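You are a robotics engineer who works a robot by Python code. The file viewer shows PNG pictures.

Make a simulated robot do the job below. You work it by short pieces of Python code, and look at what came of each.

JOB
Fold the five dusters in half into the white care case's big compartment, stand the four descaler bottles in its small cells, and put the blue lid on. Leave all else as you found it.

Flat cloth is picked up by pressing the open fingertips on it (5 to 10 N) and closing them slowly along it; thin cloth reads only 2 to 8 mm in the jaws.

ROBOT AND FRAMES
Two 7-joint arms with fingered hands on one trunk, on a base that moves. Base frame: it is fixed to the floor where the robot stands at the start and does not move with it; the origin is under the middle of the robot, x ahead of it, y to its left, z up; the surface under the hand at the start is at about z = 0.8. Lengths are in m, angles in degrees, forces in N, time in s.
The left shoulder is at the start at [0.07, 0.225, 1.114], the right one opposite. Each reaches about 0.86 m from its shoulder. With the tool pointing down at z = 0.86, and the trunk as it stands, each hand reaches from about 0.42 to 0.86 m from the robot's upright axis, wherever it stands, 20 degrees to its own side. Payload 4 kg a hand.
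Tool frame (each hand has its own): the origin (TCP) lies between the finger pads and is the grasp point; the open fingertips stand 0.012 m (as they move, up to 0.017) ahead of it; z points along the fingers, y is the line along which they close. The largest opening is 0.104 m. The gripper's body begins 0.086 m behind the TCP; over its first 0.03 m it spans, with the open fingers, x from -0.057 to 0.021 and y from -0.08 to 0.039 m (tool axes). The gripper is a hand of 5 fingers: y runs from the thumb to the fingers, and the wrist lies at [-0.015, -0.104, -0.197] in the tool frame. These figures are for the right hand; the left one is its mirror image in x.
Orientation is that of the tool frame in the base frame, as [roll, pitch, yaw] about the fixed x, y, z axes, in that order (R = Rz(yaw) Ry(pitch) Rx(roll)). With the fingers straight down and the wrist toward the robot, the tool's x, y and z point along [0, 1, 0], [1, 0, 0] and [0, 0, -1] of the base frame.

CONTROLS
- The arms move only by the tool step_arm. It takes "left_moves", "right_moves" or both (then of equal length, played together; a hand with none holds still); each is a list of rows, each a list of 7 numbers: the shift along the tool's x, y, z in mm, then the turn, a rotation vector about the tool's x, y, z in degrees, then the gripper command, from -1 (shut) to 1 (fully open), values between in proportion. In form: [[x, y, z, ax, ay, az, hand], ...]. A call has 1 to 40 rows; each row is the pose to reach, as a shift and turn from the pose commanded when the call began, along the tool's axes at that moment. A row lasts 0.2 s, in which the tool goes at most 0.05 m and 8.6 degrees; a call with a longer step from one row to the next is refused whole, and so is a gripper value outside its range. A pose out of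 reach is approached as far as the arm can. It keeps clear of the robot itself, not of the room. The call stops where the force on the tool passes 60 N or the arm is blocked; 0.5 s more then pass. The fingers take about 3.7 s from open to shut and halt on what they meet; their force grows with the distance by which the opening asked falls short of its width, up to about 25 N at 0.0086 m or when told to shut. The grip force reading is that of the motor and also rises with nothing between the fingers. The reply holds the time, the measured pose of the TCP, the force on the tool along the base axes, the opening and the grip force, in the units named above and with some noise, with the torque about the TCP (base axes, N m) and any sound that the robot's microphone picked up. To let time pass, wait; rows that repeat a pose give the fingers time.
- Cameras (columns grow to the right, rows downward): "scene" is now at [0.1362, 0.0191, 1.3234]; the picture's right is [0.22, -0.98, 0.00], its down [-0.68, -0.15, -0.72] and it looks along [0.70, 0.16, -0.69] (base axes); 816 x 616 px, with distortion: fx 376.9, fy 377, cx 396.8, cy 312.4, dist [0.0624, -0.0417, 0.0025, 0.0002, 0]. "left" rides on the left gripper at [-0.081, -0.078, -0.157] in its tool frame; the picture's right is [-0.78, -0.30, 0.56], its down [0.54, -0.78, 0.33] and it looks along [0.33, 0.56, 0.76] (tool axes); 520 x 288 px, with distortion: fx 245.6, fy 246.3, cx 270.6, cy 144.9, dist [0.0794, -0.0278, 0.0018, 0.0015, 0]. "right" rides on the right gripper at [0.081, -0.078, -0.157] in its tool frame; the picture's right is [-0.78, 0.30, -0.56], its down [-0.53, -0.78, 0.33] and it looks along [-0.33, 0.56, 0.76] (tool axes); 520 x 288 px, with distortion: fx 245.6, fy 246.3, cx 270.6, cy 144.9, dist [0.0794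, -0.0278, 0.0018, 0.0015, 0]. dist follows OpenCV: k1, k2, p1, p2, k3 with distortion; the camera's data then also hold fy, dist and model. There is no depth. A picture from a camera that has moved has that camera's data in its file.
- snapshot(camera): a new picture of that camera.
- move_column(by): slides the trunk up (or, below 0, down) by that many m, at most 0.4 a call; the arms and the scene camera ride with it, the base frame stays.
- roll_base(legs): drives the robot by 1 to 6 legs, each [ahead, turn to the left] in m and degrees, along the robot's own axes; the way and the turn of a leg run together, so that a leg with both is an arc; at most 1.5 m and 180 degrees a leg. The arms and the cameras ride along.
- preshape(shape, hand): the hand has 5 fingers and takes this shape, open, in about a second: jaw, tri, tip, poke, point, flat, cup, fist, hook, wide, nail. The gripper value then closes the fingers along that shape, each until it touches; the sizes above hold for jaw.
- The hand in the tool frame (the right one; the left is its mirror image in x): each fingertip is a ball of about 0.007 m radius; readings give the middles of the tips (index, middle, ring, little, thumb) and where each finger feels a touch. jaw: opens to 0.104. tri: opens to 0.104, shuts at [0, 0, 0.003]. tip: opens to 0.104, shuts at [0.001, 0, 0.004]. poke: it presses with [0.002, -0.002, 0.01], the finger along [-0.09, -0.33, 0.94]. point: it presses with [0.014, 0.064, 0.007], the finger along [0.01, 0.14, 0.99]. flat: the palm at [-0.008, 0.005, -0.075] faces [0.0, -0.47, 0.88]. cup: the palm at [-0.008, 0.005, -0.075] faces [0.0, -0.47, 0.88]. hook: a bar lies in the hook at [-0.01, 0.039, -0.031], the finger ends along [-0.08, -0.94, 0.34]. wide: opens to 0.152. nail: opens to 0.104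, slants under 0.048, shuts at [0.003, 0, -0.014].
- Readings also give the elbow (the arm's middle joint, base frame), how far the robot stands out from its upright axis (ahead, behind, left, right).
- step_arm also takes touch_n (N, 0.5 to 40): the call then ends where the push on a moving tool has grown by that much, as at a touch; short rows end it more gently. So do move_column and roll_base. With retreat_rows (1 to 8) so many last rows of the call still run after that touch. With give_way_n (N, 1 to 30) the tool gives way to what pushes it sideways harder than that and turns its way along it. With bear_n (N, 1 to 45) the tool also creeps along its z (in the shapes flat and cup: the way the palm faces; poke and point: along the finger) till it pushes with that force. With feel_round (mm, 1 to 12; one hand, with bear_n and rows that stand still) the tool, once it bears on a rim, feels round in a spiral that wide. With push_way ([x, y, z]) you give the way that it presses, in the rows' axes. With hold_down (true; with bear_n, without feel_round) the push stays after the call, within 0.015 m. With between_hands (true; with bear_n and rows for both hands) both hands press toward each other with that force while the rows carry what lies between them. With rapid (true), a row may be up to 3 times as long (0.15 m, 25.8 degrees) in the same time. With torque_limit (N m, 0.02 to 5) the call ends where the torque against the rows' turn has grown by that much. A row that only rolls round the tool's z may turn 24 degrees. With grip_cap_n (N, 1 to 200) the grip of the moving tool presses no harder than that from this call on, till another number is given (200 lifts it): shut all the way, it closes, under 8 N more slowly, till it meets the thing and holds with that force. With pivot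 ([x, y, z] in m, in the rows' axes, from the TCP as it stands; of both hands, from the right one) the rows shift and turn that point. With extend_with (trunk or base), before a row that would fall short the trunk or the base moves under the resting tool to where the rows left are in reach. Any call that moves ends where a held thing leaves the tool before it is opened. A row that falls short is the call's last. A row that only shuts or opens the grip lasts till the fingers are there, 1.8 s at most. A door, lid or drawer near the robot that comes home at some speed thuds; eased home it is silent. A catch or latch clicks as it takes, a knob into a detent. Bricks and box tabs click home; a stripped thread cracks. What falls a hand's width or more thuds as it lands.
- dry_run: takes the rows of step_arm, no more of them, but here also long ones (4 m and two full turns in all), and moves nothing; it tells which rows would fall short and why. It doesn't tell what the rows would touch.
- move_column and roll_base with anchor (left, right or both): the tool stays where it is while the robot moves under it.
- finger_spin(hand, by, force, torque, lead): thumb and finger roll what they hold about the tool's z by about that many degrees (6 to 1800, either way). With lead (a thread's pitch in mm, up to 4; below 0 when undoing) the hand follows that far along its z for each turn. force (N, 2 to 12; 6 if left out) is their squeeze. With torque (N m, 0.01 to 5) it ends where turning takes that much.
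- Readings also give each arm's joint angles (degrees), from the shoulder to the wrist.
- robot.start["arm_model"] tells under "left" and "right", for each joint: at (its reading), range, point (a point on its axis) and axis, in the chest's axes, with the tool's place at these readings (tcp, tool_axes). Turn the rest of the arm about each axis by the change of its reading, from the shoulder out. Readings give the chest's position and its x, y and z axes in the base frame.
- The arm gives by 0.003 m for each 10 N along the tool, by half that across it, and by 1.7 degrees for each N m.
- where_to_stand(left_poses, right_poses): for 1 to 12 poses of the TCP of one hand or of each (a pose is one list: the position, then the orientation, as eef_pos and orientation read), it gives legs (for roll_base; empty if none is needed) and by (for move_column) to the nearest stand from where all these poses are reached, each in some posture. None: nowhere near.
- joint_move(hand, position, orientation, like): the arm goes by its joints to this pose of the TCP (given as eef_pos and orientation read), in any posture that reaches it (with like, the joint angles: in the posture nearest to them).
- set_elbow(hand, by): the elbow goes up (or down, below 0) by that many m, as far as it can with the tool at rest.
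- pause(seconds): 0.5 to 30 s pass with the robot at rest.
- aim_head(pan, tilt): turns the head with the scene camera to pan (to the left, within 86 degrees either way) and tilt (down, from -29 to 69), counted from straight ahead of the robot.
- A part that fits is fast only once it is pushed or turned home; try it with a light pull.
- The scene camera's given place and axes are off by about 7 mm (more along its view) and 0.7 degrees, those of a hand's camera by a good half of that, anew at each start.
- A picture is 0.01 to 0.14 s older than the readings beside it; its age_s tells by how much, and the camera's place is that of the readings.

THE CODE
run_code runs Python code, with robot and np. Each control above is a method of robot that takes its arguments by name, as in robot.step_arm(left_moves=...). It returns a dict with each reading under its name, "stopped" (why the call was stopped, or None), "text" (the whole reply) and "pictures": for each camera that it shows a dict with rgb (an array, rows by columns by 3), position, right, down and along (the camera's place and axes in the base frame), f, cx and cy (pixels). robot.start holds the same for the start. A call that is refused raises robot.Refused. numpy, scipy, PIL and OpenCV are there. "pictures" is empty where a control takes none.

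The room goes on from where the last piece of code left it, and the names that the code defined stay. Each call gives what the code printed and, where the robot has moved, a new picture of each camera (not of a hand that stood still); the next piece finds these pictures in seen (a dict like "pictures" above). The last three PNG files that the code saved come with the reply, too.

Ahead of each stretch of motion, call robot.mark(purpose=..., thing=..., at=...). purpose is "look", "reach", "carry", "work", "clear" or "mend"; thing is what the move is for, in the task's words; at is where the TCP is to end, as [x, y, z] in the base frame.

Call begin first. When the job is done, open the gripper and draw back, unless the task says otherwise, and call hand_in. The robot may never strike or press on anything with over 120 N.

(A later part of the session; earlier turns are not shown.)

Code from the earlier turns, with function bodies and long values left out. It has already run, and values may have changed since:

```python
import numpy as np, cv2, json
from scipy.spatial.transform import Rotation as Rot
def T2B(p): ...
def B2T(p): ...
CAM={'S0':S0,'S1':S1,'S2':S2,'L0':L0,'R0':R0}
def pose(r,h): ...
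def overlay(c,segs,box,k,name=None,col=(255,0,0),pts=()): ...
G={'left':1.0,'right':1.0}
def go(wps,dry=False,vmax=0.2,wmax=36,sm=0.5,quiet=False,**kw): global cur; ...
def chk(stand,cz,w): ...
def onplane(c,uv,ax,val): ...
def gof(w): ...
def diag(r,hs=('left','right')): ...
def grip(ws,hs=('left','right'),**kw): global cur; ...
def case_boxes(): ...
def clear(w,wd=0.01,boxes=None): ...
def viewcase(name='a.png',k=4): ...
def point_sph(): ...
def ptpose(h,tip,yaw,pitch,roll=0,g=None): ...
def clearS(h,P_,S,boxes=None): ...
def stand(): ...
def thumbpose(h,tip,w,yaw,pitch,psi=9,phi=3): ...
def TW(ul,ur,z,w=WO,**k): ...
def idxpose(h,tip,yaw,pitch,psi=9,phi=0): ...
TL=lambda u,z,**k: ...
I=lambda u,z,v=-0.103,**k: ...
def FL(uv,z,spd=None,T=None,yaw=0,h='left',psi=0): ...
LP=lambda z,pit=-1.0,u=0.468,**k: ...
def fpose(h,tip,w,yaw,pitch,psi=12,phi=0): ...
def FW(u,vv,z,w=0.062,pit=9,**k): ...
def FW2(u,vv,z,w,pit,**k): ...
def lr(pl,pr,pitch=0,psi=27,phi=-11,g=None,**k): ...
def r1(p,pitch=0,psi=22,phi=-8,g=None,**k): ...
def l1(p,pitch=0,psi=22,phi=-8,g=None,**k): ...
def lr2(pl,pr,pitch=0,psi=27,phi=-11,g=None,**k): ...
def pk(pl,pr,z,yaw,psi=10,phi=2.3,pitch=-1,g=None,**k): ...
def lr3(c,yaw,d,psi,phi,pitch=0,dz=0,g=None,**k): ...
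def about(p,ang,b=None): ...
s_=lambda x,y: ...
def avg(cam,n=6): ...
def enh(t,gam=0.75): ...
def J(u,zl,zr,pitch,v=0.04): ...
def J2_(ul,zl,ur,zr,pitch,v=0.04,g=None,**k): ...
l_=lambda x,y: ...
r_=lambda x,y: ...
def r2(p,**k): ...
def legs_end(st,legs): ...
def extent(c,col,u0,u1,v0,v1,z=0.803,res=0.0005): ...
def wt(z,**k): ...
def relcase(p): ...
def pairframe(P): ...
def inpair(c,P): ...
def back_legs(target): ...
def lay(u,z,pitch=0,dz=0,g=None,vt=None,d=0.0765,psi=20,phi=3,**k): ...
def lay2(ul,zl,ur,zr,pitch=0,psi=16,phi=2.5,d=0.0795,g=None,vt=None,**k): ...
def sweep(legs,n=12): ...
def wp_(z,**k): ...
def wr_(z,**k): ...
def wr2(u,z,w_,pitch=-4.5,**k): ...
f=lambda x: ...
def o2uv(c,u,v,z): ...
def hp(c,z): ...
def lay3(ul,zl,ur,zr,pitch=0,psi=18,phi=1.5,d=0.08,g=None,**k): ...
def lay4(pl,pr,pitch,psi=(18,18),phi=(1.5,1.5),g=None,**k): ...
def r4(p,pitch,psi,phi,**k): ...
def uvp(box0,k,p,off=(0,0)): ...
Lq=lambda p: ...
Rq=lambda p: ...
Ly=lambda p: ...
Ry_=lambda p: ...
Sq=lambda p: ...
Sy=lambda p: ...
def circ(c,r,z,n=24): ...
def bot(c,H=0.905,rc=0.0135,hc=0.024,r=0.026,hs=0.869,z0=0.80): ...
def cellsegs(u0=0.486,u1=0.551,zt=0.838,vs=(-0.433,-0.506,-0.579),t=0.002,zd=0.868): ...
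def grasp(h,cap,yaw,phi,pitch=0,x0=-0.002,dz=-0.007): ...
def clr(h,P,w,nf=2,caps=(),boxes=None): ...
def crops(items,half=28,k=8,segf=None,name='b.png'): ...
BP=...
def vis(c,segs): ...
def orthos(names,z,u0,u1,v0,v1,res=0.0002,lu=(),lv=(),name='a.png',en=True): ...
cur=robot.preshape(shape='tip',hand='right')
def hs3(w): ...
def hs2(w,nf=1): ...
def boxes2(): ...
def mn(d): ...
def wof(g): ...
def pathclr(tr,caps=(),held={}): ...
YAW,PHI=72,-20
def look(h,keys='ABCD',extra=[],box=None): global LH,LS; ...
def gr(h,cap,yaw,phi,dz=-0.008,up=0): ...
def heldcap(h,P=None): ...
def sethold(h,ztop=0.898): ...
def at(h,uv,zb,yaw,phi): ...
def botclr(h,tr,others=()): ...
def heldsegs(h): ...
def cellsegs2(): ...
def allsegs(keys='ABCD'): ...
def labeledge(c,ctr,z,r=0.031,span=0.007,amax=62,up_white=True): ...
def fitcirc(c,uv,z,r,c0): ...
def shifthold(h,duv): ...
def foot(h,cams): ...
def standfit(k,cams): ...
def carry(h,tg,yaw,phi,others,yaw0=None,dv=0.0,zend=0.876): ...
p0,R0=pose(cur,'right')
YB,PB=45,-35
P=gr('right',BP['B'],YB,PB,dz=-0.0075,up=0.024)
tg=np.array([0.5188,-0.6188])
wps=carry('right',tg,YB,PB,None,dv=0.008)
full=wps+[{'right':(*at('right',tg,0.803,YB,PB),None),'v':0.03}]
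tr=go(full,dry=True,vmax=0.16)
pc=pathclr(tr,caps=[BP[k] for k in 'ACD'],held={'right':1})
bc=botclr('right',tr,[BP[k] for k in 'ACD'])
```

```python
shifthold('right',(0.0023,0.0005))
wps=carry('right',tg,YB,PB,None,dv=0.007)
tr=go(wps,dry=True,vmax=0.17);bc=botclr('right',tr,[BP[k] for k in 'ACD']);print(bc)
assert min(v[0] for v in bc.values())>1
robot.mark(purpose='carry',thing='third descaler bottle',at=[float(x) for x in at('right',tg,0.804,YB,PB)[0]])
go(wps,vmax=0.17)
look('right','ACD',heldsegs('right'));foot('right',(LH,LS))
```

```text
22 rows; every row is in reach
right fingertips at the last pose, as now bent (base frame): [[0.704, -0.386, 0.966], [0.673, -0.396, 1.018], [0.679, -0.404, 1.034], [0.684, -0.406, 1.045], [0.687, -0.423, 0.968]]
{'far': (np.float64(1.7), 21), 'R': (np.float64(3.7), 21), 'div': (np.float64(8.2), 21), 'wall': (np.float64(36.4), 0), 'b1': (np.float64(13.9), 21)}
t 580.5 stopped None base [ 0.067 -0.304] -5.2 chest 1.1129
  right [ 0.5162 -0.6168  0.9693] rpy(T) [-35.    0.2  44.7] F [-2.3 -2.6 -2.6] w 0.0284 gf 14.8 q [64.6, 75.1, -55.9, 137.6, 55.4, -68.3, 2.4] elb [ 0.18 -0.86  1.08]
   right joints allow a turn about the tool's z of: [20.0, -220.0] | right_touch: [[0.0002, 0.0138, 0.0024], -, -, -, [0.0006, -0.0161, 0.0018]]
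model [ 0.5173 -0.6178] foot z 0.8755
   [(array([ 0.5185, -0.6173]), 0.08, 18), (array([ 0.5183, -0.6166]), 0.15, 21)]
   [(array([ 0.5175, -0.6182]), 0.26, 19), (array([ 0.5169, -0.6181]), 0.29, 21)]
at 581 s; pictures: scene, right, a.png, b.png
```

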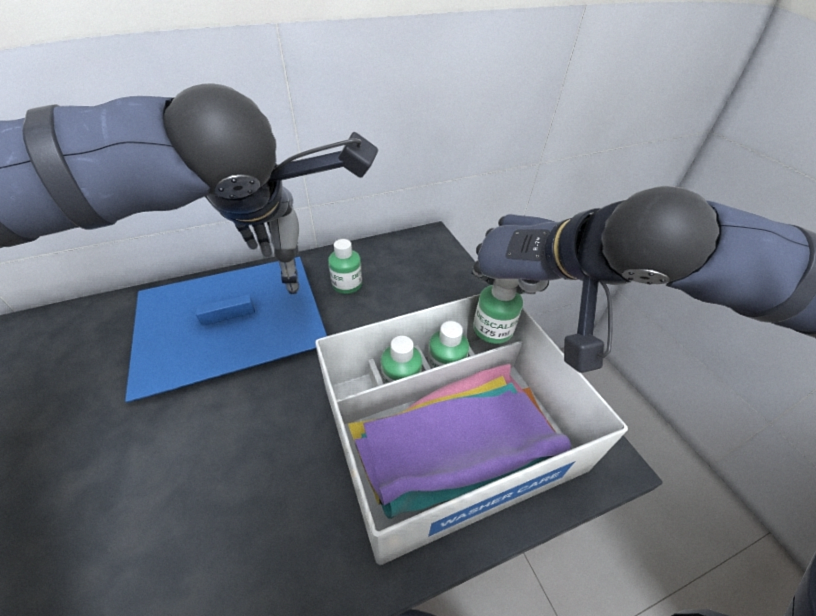

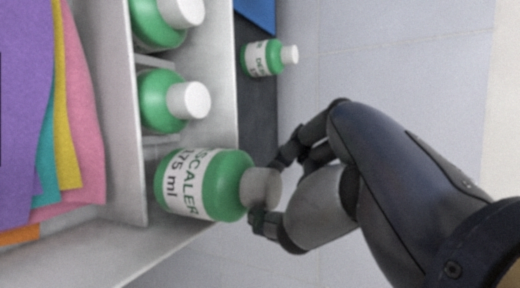

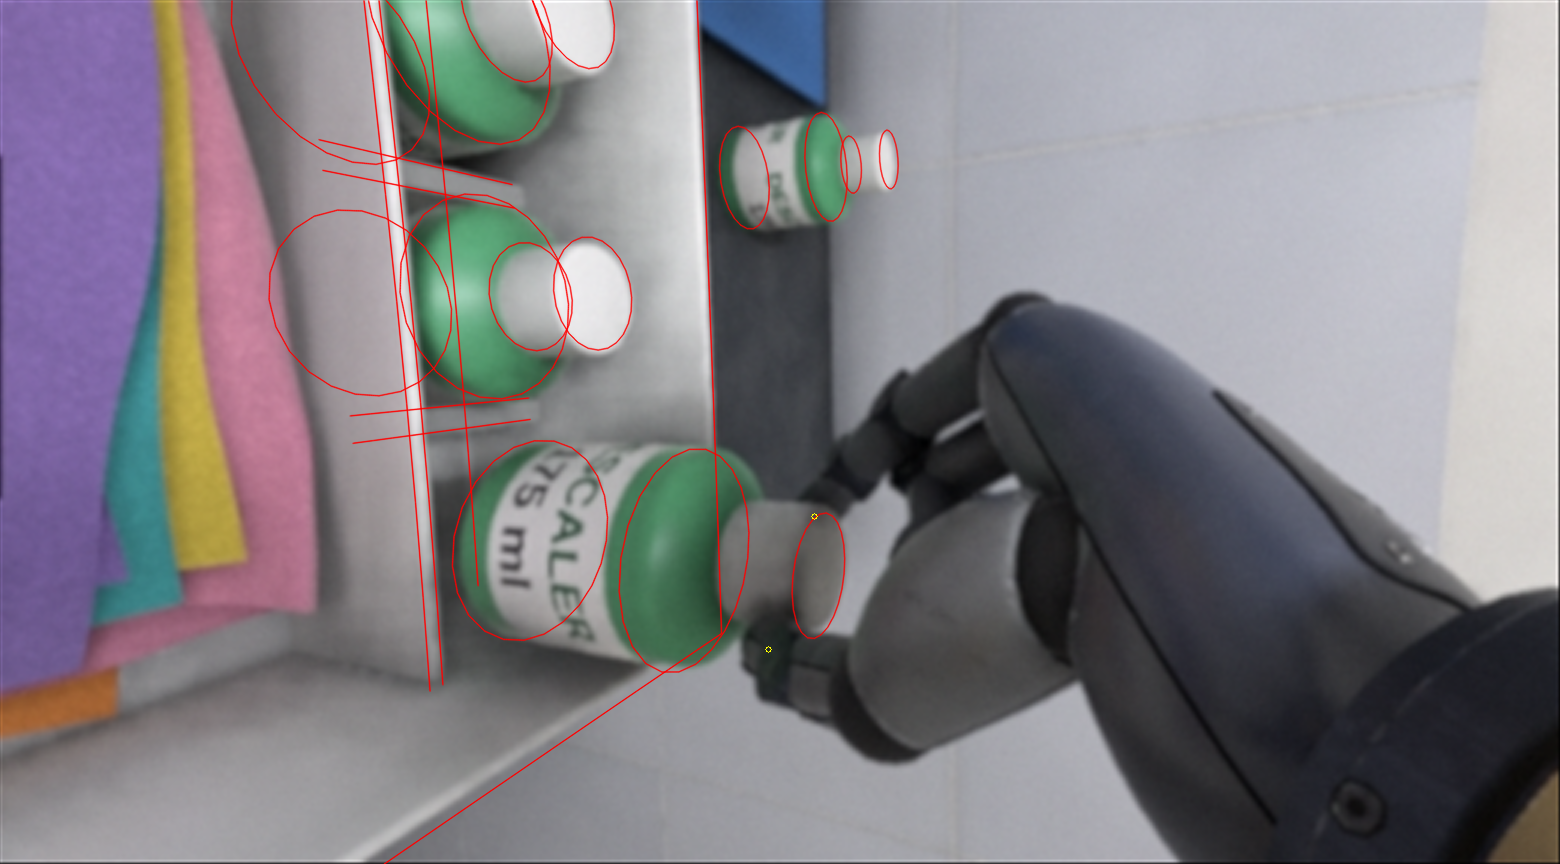

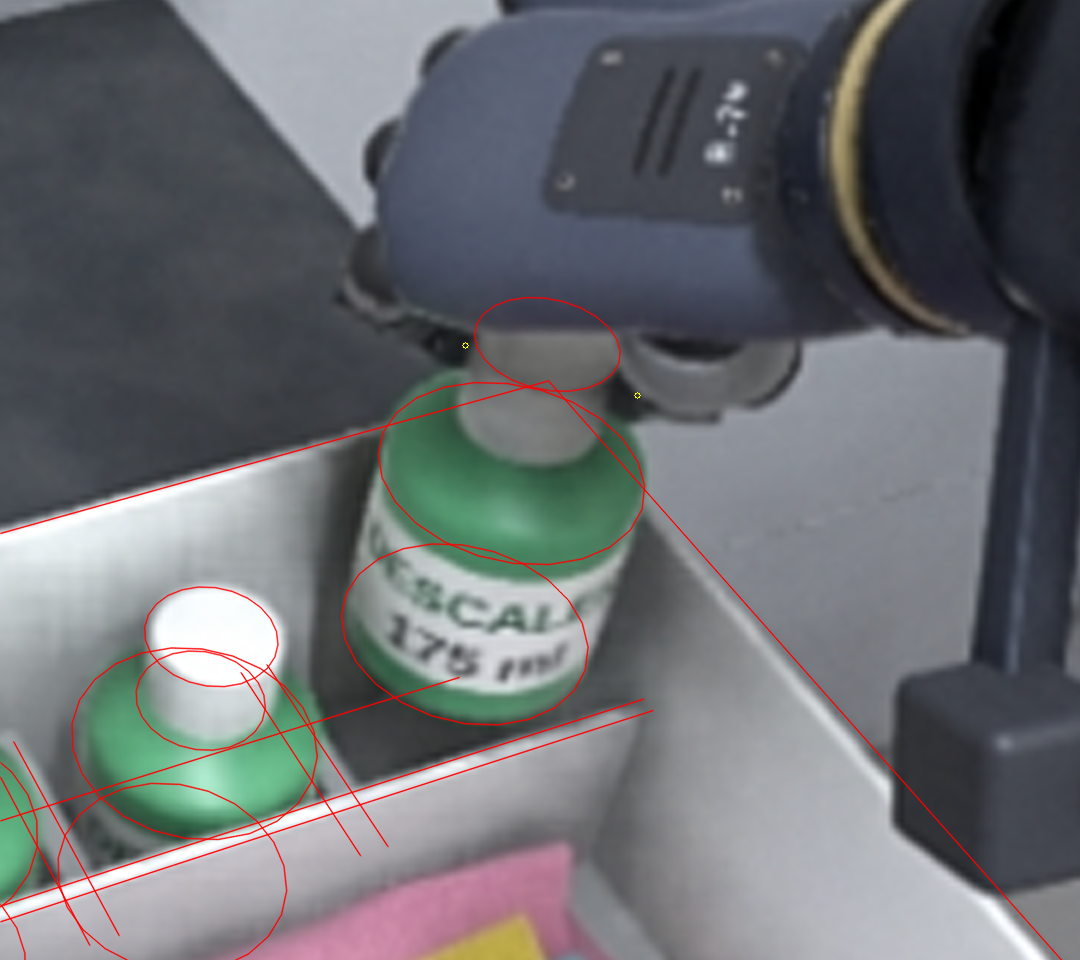

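```python
tg=np.array([0.5182,-0.6184])
go([{'right':(*at('right',tg,0.86,YB,PB),None)},{'right':(*at('right',tg,0.8032,YB,PB),None)}],vmax=0.05,touch_n=6)
diag(cur,['right']);print(heldcap('right'))
look('right','ACD',heldsegs('right'))
```

```text
t 584.0 stopped None base [ 0.067 -0.304] -5.2 chest 1.113
  right [ 0.5172 -0.6174  0.8981] rpy(T) [-35.1   0.1  45.2] F [-1.3 -2.6  0. ] w 0.028 gf 14.8 q [53.9, 75.7, -61.3, 136.8, 40.7, -59.4, 6.5] elb [ 0.17 -0.86  1.06]
   right joints allow a turn about the tool's z of: [150.0, -230.0] | right_touch: [[0.0018, 0.0138, 0.0016], -, -, -, [-0.0004, -0.0163, 0.0023]]
   right z 0.8981 w 0.028 gf 14.8 Ftool [-0.8 -2.8  0.5] Mtool [-0.67  0.1  -0.36] tip z [0.8951 0.9511 0.966  0.9776 0.8976] y [ 0.0174 -0.002  -0.004  -0.0057 -0.0217] [[0.0018, 0.0138, 0.0016], None, None, None, [-0.0004, -0.0163, 0.0023]]
[ 0.5184 -0.6183  0.9023]
at 584 s; pictures: scene, right, a.png, b.png
```

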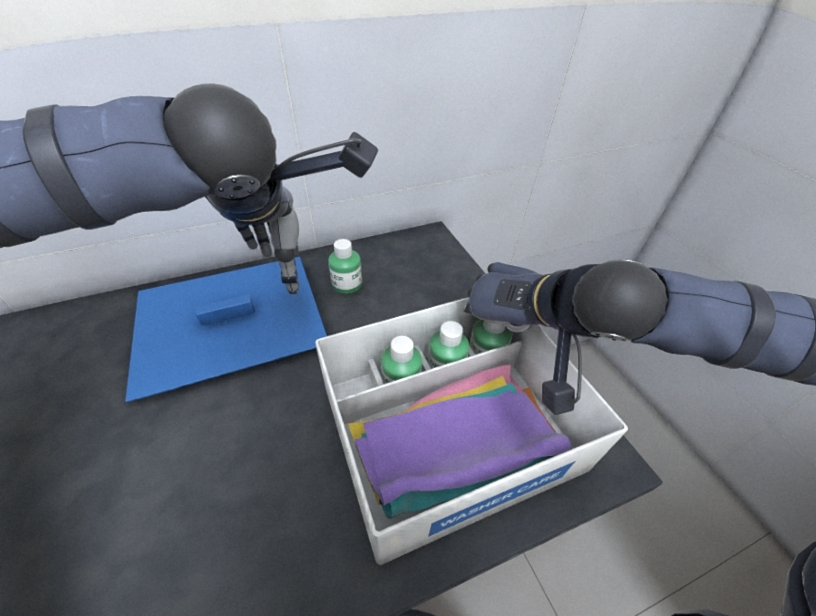

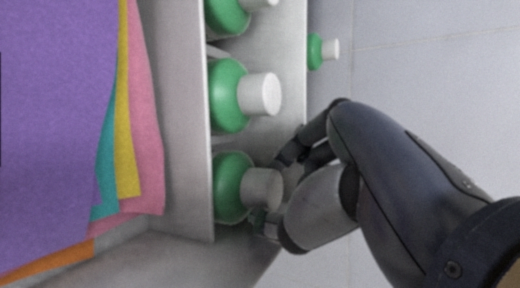

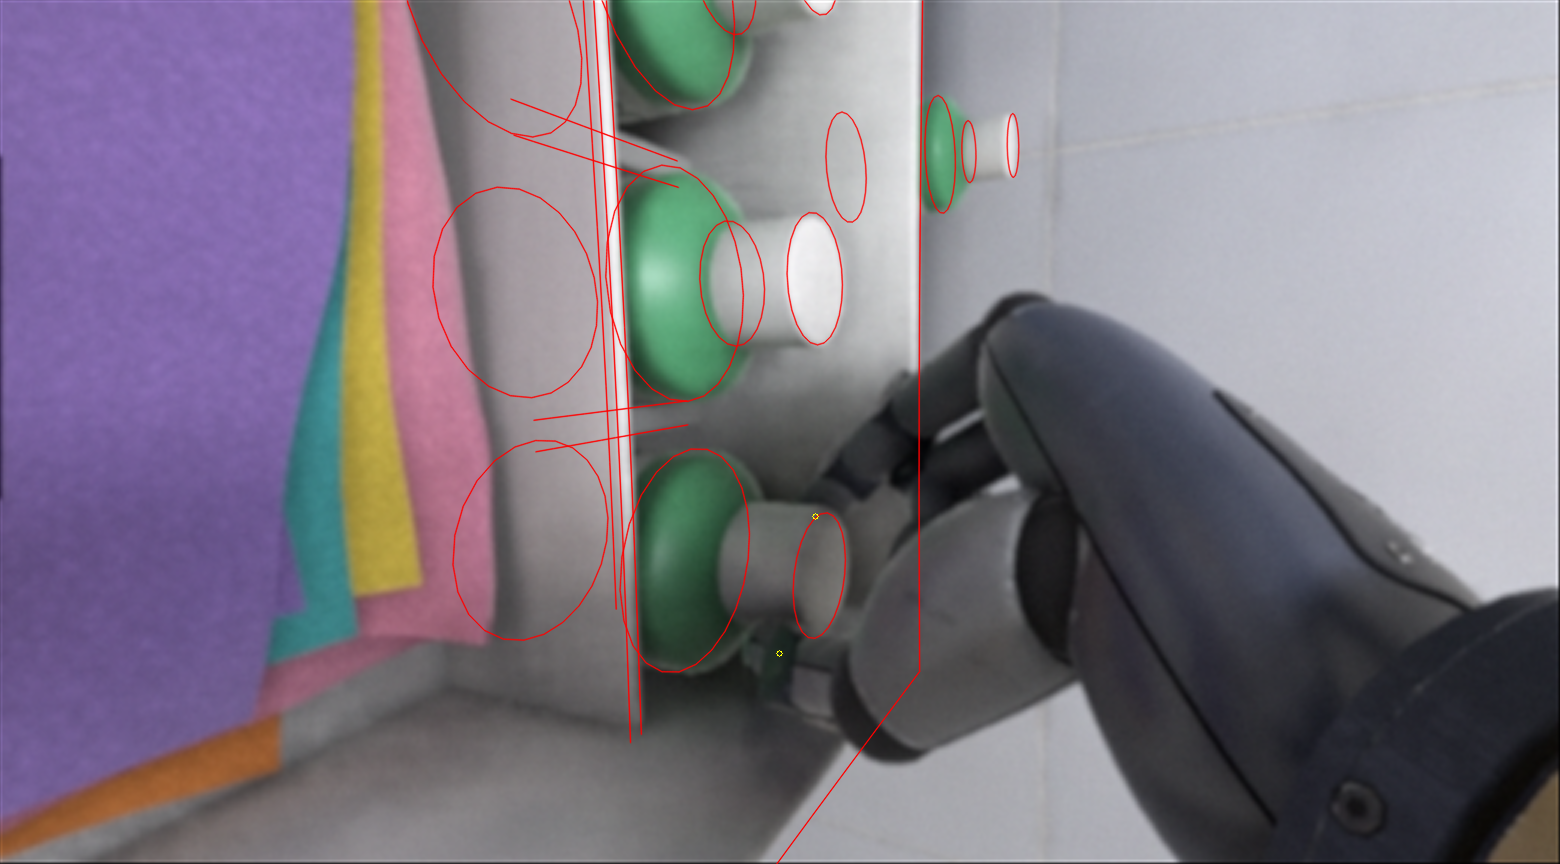

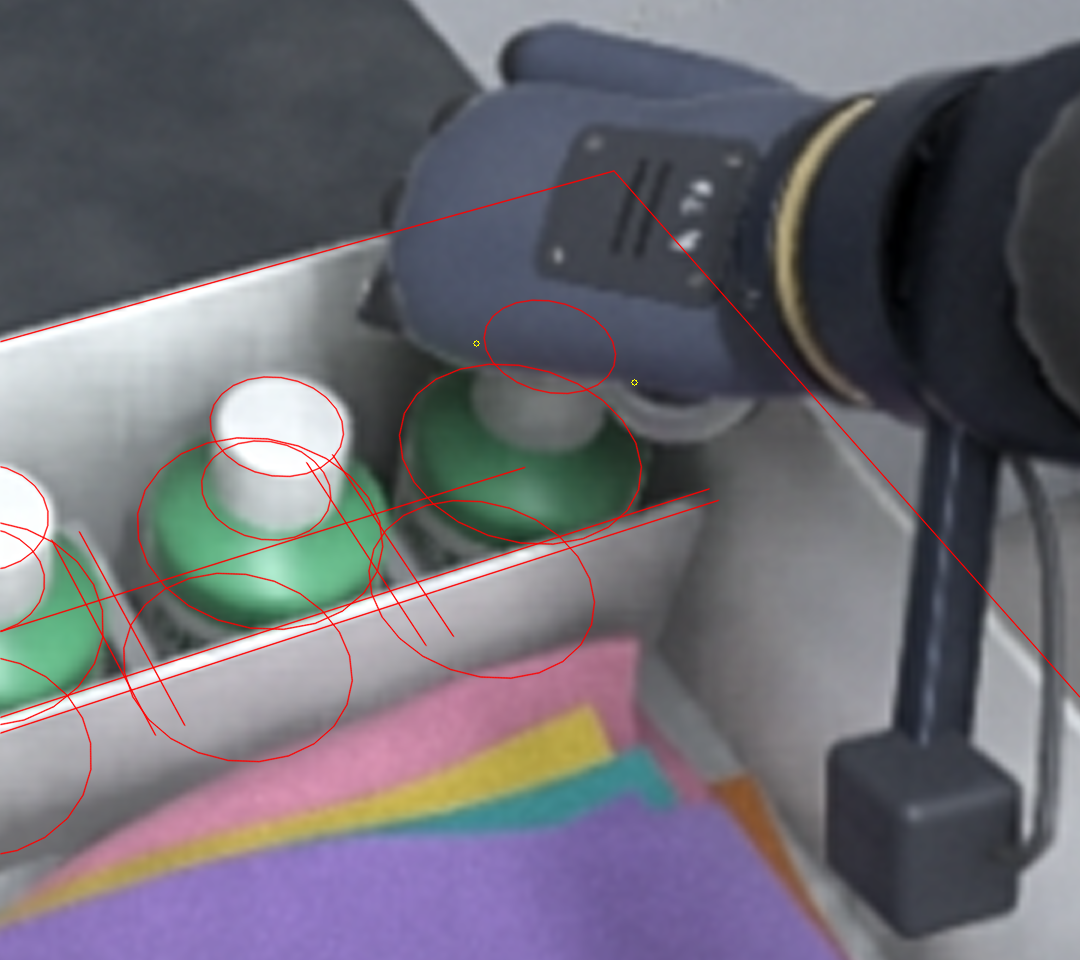

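```python
BP['B']=np.array([0.5190,-0.6182,0.902])
print('room corner',onplane(CAM['Sb2'],(590,340),2,0.0),onplane(CAM['Sb2'],(760,528),2,0.0))
p0,R0=pose(cur,'right')
robot.mark(purpose='clear',thing='third descaler bottle',at=[float(x) for x in p0+[0,0,0.06]])
grip([0.034,0.038,0.038],hs=('right',))
st=stand()
for w in ((0.53,-0.76,0.97,80,-10),(0.56,-0.75,0.97,70,-15),(0.6,-0.74,0.97,80,-10),(0.6,-0.76,0.97,45,-20)):
    P=gr('right',np.array(w[:3]),w[3],w[4]);chk(st,1.113,{'right':P})
    print('  cam',np.round(B2T(P[0]+P[1]@[0.081,-0.078,-0.157]),3),np.round(B2T(P[1]@[-0.33,0.56,0.76]),2))
```

```text
room corner [[ 0.9274 -1.5475  0.    ]] [[ 0.1302 -1.5301  0.    ]]
585.7 None
   right z 0.8969 w 0.038 gf 0.0 Ftool [-0.3 -2.6 -0. ] Mtool [-0.62  0.02 -0.37] tip z [0.8934 0.9414 0.9587 0.9703 0.895 ] y [ 0.0259 -0.0047 -0.0074 -0.0081 -0.027 ] None
(np.float64(0.06710554125300698), np.float64(-0.3041967559543346), -5.199999999999999) 1.113  r e0.000 a0.0 q[ 64  73 -47  85 114 -88 -76] elb[ 0.19 -0.85  1.08]
  cam [ 0.411 -0.817  1.106] [ 0.55  0.47 -0.69]
(np.float64(0.06710554125300698), np.float64(-0.3041967559543346), -5.199999999999999) 1.113  r e0.000 a0.0 q[ 56  71 -38  90 105 -80 -66] elb[ 0.2  -0.85  1.06]
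  cam [ 0.421 -0.781  1.096] [ 0.68  0.35 -0.65]
(np.float64(0.06710554125300698), np.float64(-0.3041967559543346), -5.199999999999999) 1.113  r e0.000 a0.0 q[ 77  61 -59  72 112 -88 -77] elb[ 0.26 -0.83  1.08]
  cam [ 0.481 -0.797  1.106] [ 0.55  0.47 -0.69]
(np.float64(0.06710554125300698), np.float64(-0.3041967559543346), -5.199999999999999) 1.113  r e0.000 a0.0 q[ 54  69 -36  97  84 -69 -37] elb[ 0.2  -0.85  1.05]
  cam [ 0.453 -0.722  1.085] [ 0.8  -0.01 -0.6 ]
at 586 s; pictures: scene, right
```

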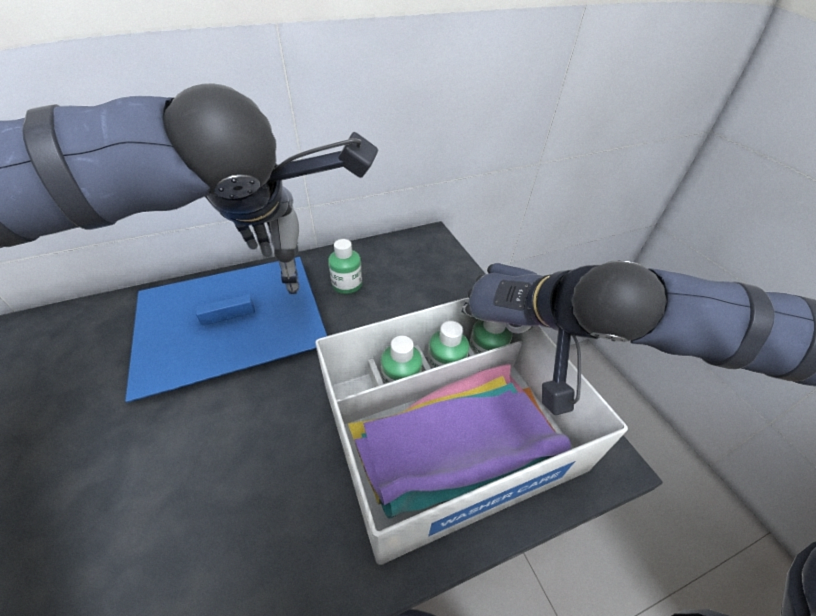

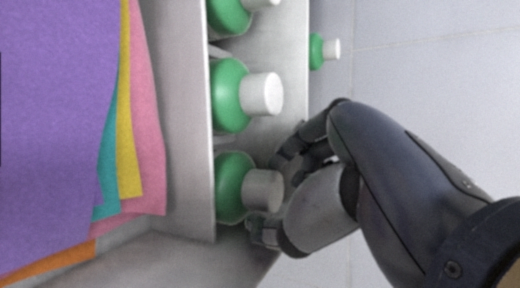

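```python
YA,PA=-45,-35
robot.mark(purpose='reach',thing='fourth descaler bottle',at=[float(x) for x in gr('left',BP['A'],YA,PA)[0]])
cur=robot.preshape(shape='tip',hand='left');G['left']=1.0
print(cur['left_fingertips'])
p0,R0=pose(cur,'right');pl,Rl=pose(cur,'left')
PARK=gr('right',np.array([0.55,-0.765,0.975]),72,-15)
P=gr('left',BP['A'],YA,PA,dz=-0.0075,up=0.024)
from scipy.spatial.transform import Slerp
def lerp(A,B,s,up=0): return (A[0]+(B[0]-A[0])*s+[0,0,up],Slerp([0,1],Rot.from_matrix([A[1],B[1]]))(s).as_matrix())
wps=[{'right':(p0+T2B([-0.004,0.004,0.035]),R0,None),'left':(*lerp((pl,Rl),P,0.2,0.01),gof(0.085)),'T':0.6},
     {'right':(p0+T2B([0.0,-0.012,0.066]),R0,None),'left':(*lerp((pl,Rl),P,0.45,0.02),gof(0.07)),'T':0.4},
     {'right':(*lerp((p0+[0,0,0.07],R0),PARK,0.75),None),'left':(*lerp((pl,Rl),P,0.85,0.02),gof(0.05))},
     {'right':(*PARK,None),'left':(*P,gof(0.05))}]
tr=go(wps,dry=True);pc=pathclr(tr,caps=[BP[k] for k in 'ACD']);print(pc)
print([mn(clr('right',t[:2],0.038,caps=[BP['B']])) for t in tr['right'][:7]])
```

```text
[[0.0003, 0.0557, 0.003], [0.0097, -0.0039, -0.0451], [0.025, -0.0083, -0.0514], [0.0373, -0.0096, -0.0564], [0.0, -0.0597, 0.0017]]
13 rows; every row is in reach
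left fingertips at the last pose, as now bent (base frame): [[0.936, -0.182, 0.915], [0.873, -0.174, 0.959], [0.874, -0.164, 0.973], [0.875, -0.157, 0.984], [0.831, -0.133, 0.916]]
right fingertips at the last pose, as now bent (base frame): [[0.777, -0.503, 0.967], [0.774, -0.534, 1.018], [0.787, -0.536, 1.03], [0.796, -0.537, 1.04], [0.78, -0.556, 0.968]]
{'lb0': (14, 12), 'rfar': (3, 0), 'rR': (3, 0), 'rdiv': (23, 0), 'rb1': (16, 0), 'hands': (124, 6)}
[{'far': 3, 'R': 3, 'div': 23, 'b0': 1}, {'far': 4, 'R': 4, 'div': 28, 'b0': 1}, {'far': 6, 'R': 7, 'b0': 6}, {'far': 8, 'R': 10, 'b0': 15}, {'far': 16, 'R': 16, 'b0': 27}, {'far': 26, 'R': 25}, {}]
at 587 s; pictures: scene, left
```

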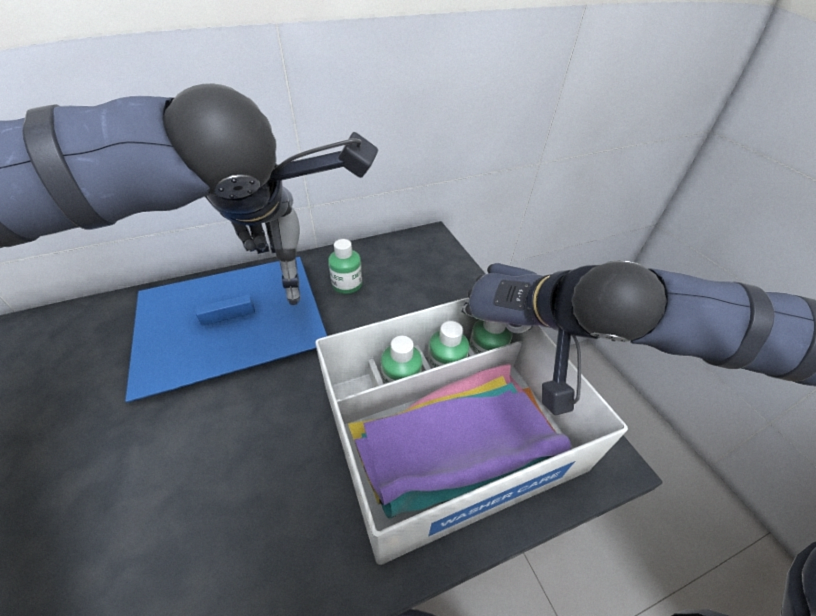

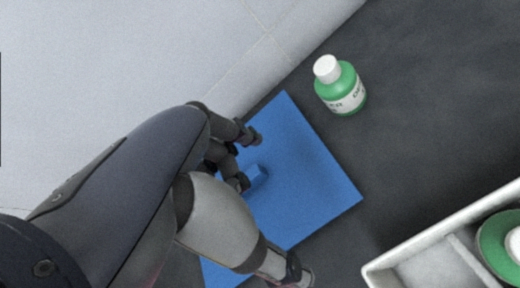

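```python
go(wps)
look('left');standfit('A',(LH,LS))
CAM['Rp']=avg('right');overlay(CAM['Rp'],vis(CAM['Rp'],allsegs()),(0,0,520,288),3,'c.png')
```

```text
t 590.2 stopped None base [ 0.067 -0.304] -5.2 chest 1.1135
  left [ 0.7773 -0.453   0.9176] rpy(T) [ 35.1   0.  -45.2] F [-1.8  1.5 -1. ] w 0.0492 gf 0.1 q [89.2, -8.1, -94.4, 49.8, 47.2, -61.8, 19.3] elb [ 0.47 -0.18  1.11]
  right [ 0.5491 -0.7631  0.9706] rpy(T) [-15.2  -0.2  71.8] F [-0.4 -1.2 -1.8] w 0.0384 gf 0.1 q [67.9, 75.8, -53.7, 88.8, 113.2, -77.1, -71.3] elb [ 0.18 -0.86  1.09]
   left joints allow a turn about the tool's z of: [40.0, -40.0] | right joints allow a turn about the tool's z of: [210.0, -120.0]
A [ 0.7775 -0.4505  0.898 ] [(array([ 0.778 , -0.4494]), 0.15, 21), (array([ 0.7788, -0.4488]), 0.06, 21)]
A [ 0.7775 -0.4505  0.898 ] [(array([ 0.7783, -0.4508]), 0.45, 21), (array([ 0.7789, -0.4511]), 0.33, 21)]
at 590 s; pictures: scene, right, left, a.png, b.png, c.png
```

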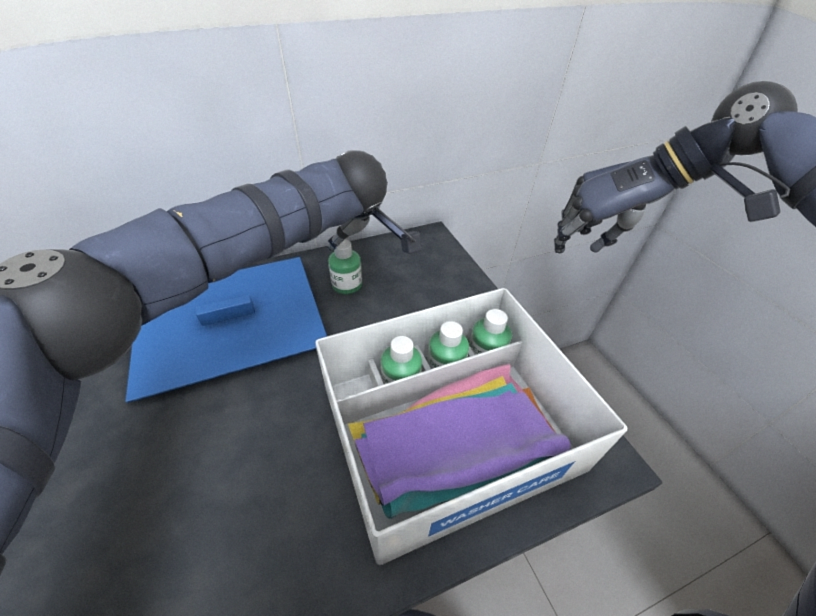

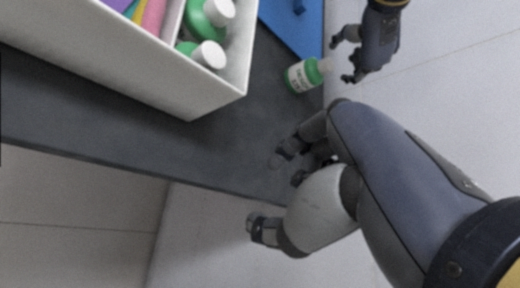

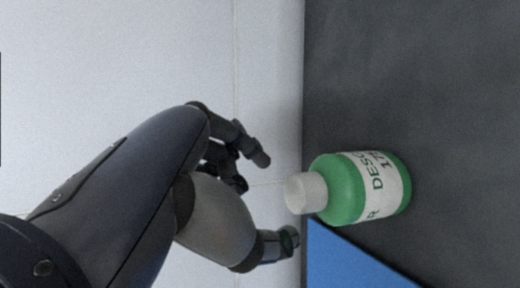

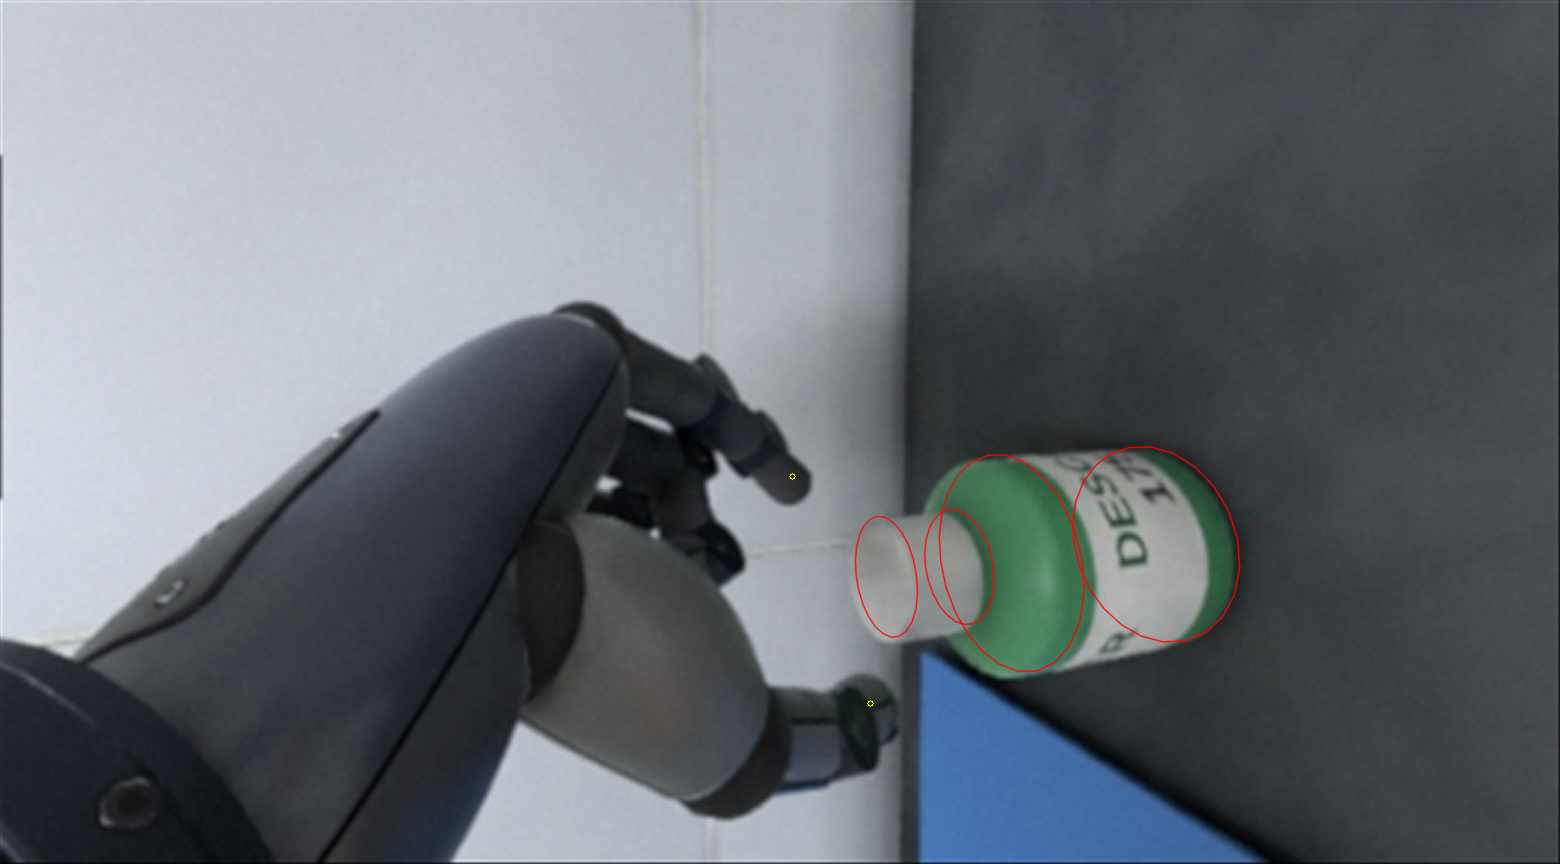

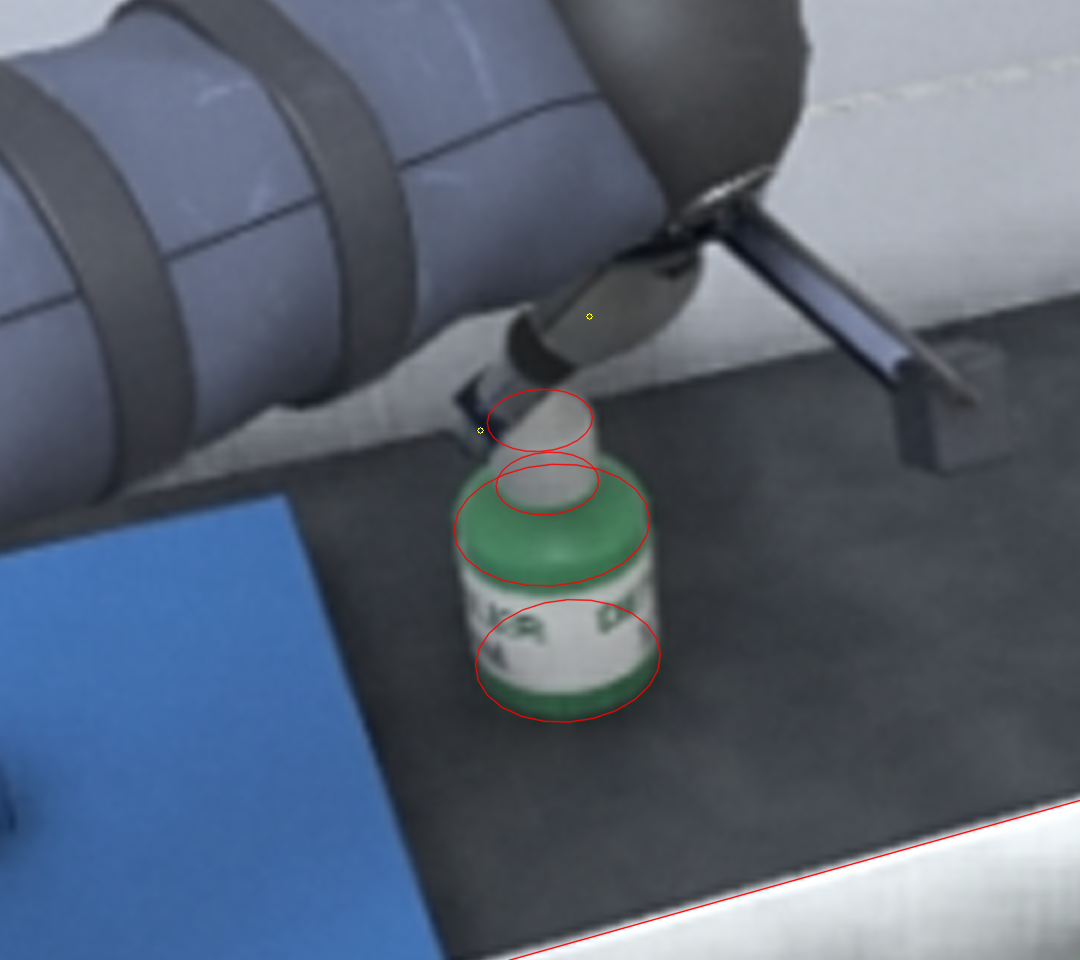

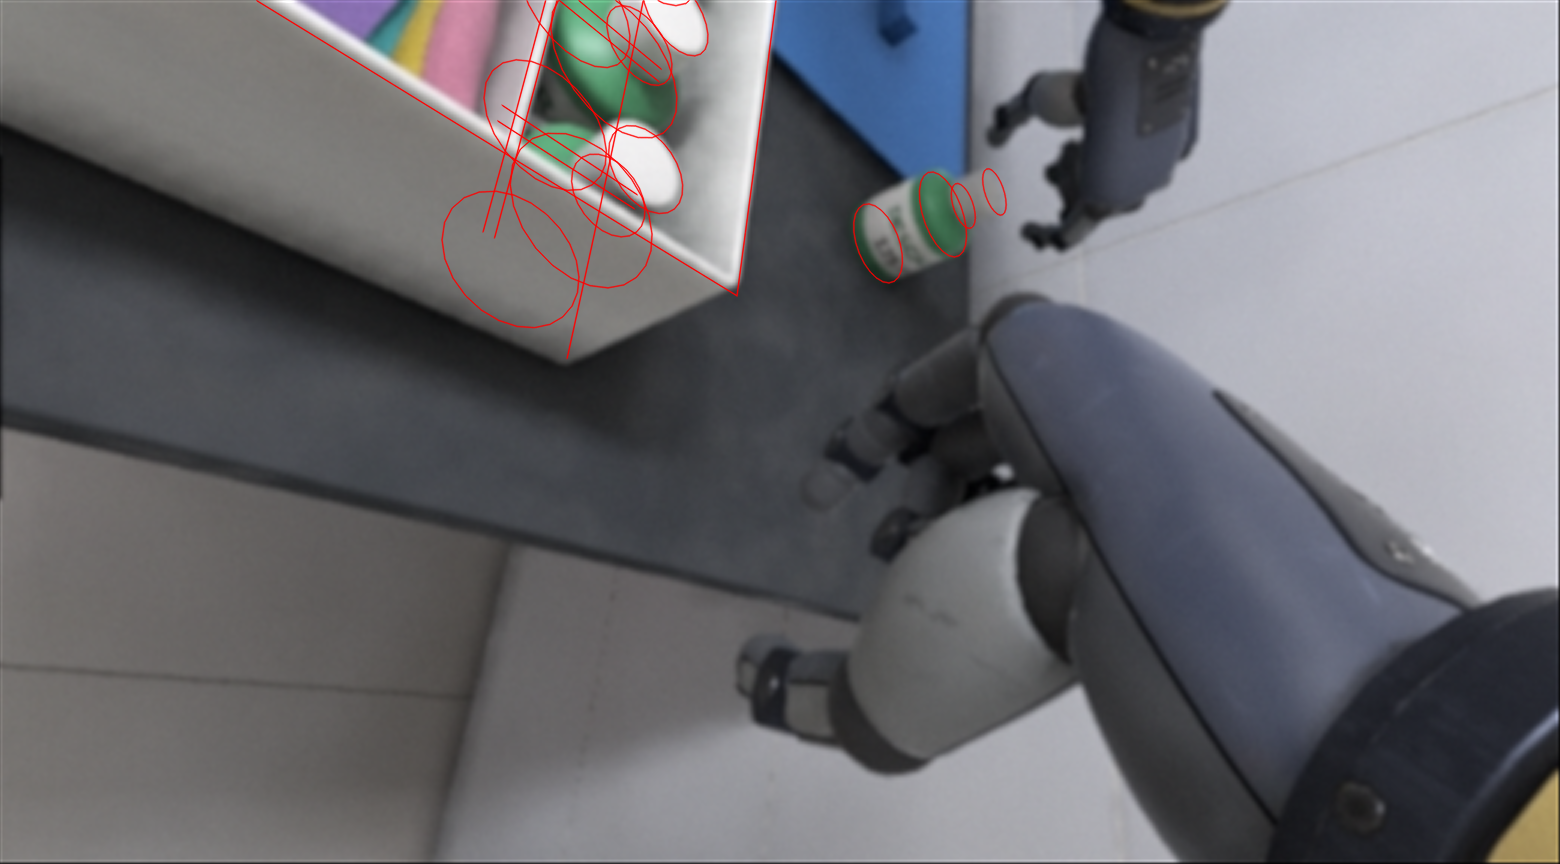

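```python
CAM['Lb7']=LH
BP['A']=np.array([0.7782,-0.4493,0.898])
go([{'left':(*gr('left',BP['A'],YA,PA,dz=-0.0075),gof(0.046))}],vmax=0.06)
grip([0.036,0.028,0.0],hs=('left',),grip_cap_n=15)
sethold('left')
look('left','BCD',heldsegs('left'));foot('left',(LH,LS))
tg=np.array([0.5162,-0.3915])
wps=carry('left',tg,YA,PA,None,dv=-0.007)
full=wps+[{'left':(*at('left',tg,0.803,YA,PA),None),'v':0.03}]
tr=go(full,dry=True,vmax=0.16);pc=pathclr(tr,caps=[BP[k] for k in 'BCD'],held={'left':1});bc=botclr('left',tr,[BP[k] for k in 'BCD']);print(pc,bc)
```

```text
t 591.5 stopped None base [ 0.067 -0.304] -5.2 chest 1.1135
  left [ 0.7769 -0.4516  0.8933] rpy(T) [ 35.1  -0.1 -45.2] F [-2.   0.1 -1.7] w 0.0476 gf 0.0 q [86.9, -8.0, -95.3, 49.6, 45.1, -60.3, 20.7] elb [ 0.47 -0.18  1.09]
   left joints allow a turn about the tool's z of: [40.0, -40.0]
593.2 None
   left z 0.8937 w 0.0276 gf 15.2 Ftool [-1.5 -2.8  0.9] Mtool [-0.32  0.11 -0.23] tip z [0.8906 0.9447 0.9597 0.9707 0.8911] y [ 0.0192 -0.0038 -0.0071 -0.0068 -0.0208] [[-0.0005, 0.0142, 0.0033], None, None, None, [-0.0014, -0.0153, 0.0018]]
hold (array([-0.0009, -0.0005,  0.0026]), np.float64(0.006933318958237011)) [ 0.7772 -0.45    0.898 ]
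model [ 0.7772 -0.45  ] foot z 0.8
   [(array([ 0.7785, -0.4491]), 0.09, 21), (array([ 0.7795, -0.4494]), 0.09, 21)]
   [(array([ 0.7788, -0.4505]), 0.45, 21), (array([ 0.7798, -0.4517]), 0.44, 21)]
33 rows; every row is in reach
left fingertips at the last pose, as now bent (base frame): [[0.637, -0.2, 0.893], [0.606, -0.214, 0.948], [0.607, -0.204, 0.963], [0.61, -0.199, 0.974], [0.601, -0.183, 0.895]]
{'lfar': (6, 32), 'lL': (4, 30), 'ldiv': (21, 32), 'lb2': (14, 32), 'hands': (188, 2)} {'far': (np.float64(3.3), 32), 'L': (np.float64(3.5), 30), 'div': (np.float64(0.0), 20), 'b2': (np.float64(12.1), 19)}
at 593 s; pictures: scene, left, a.png, b.png
```

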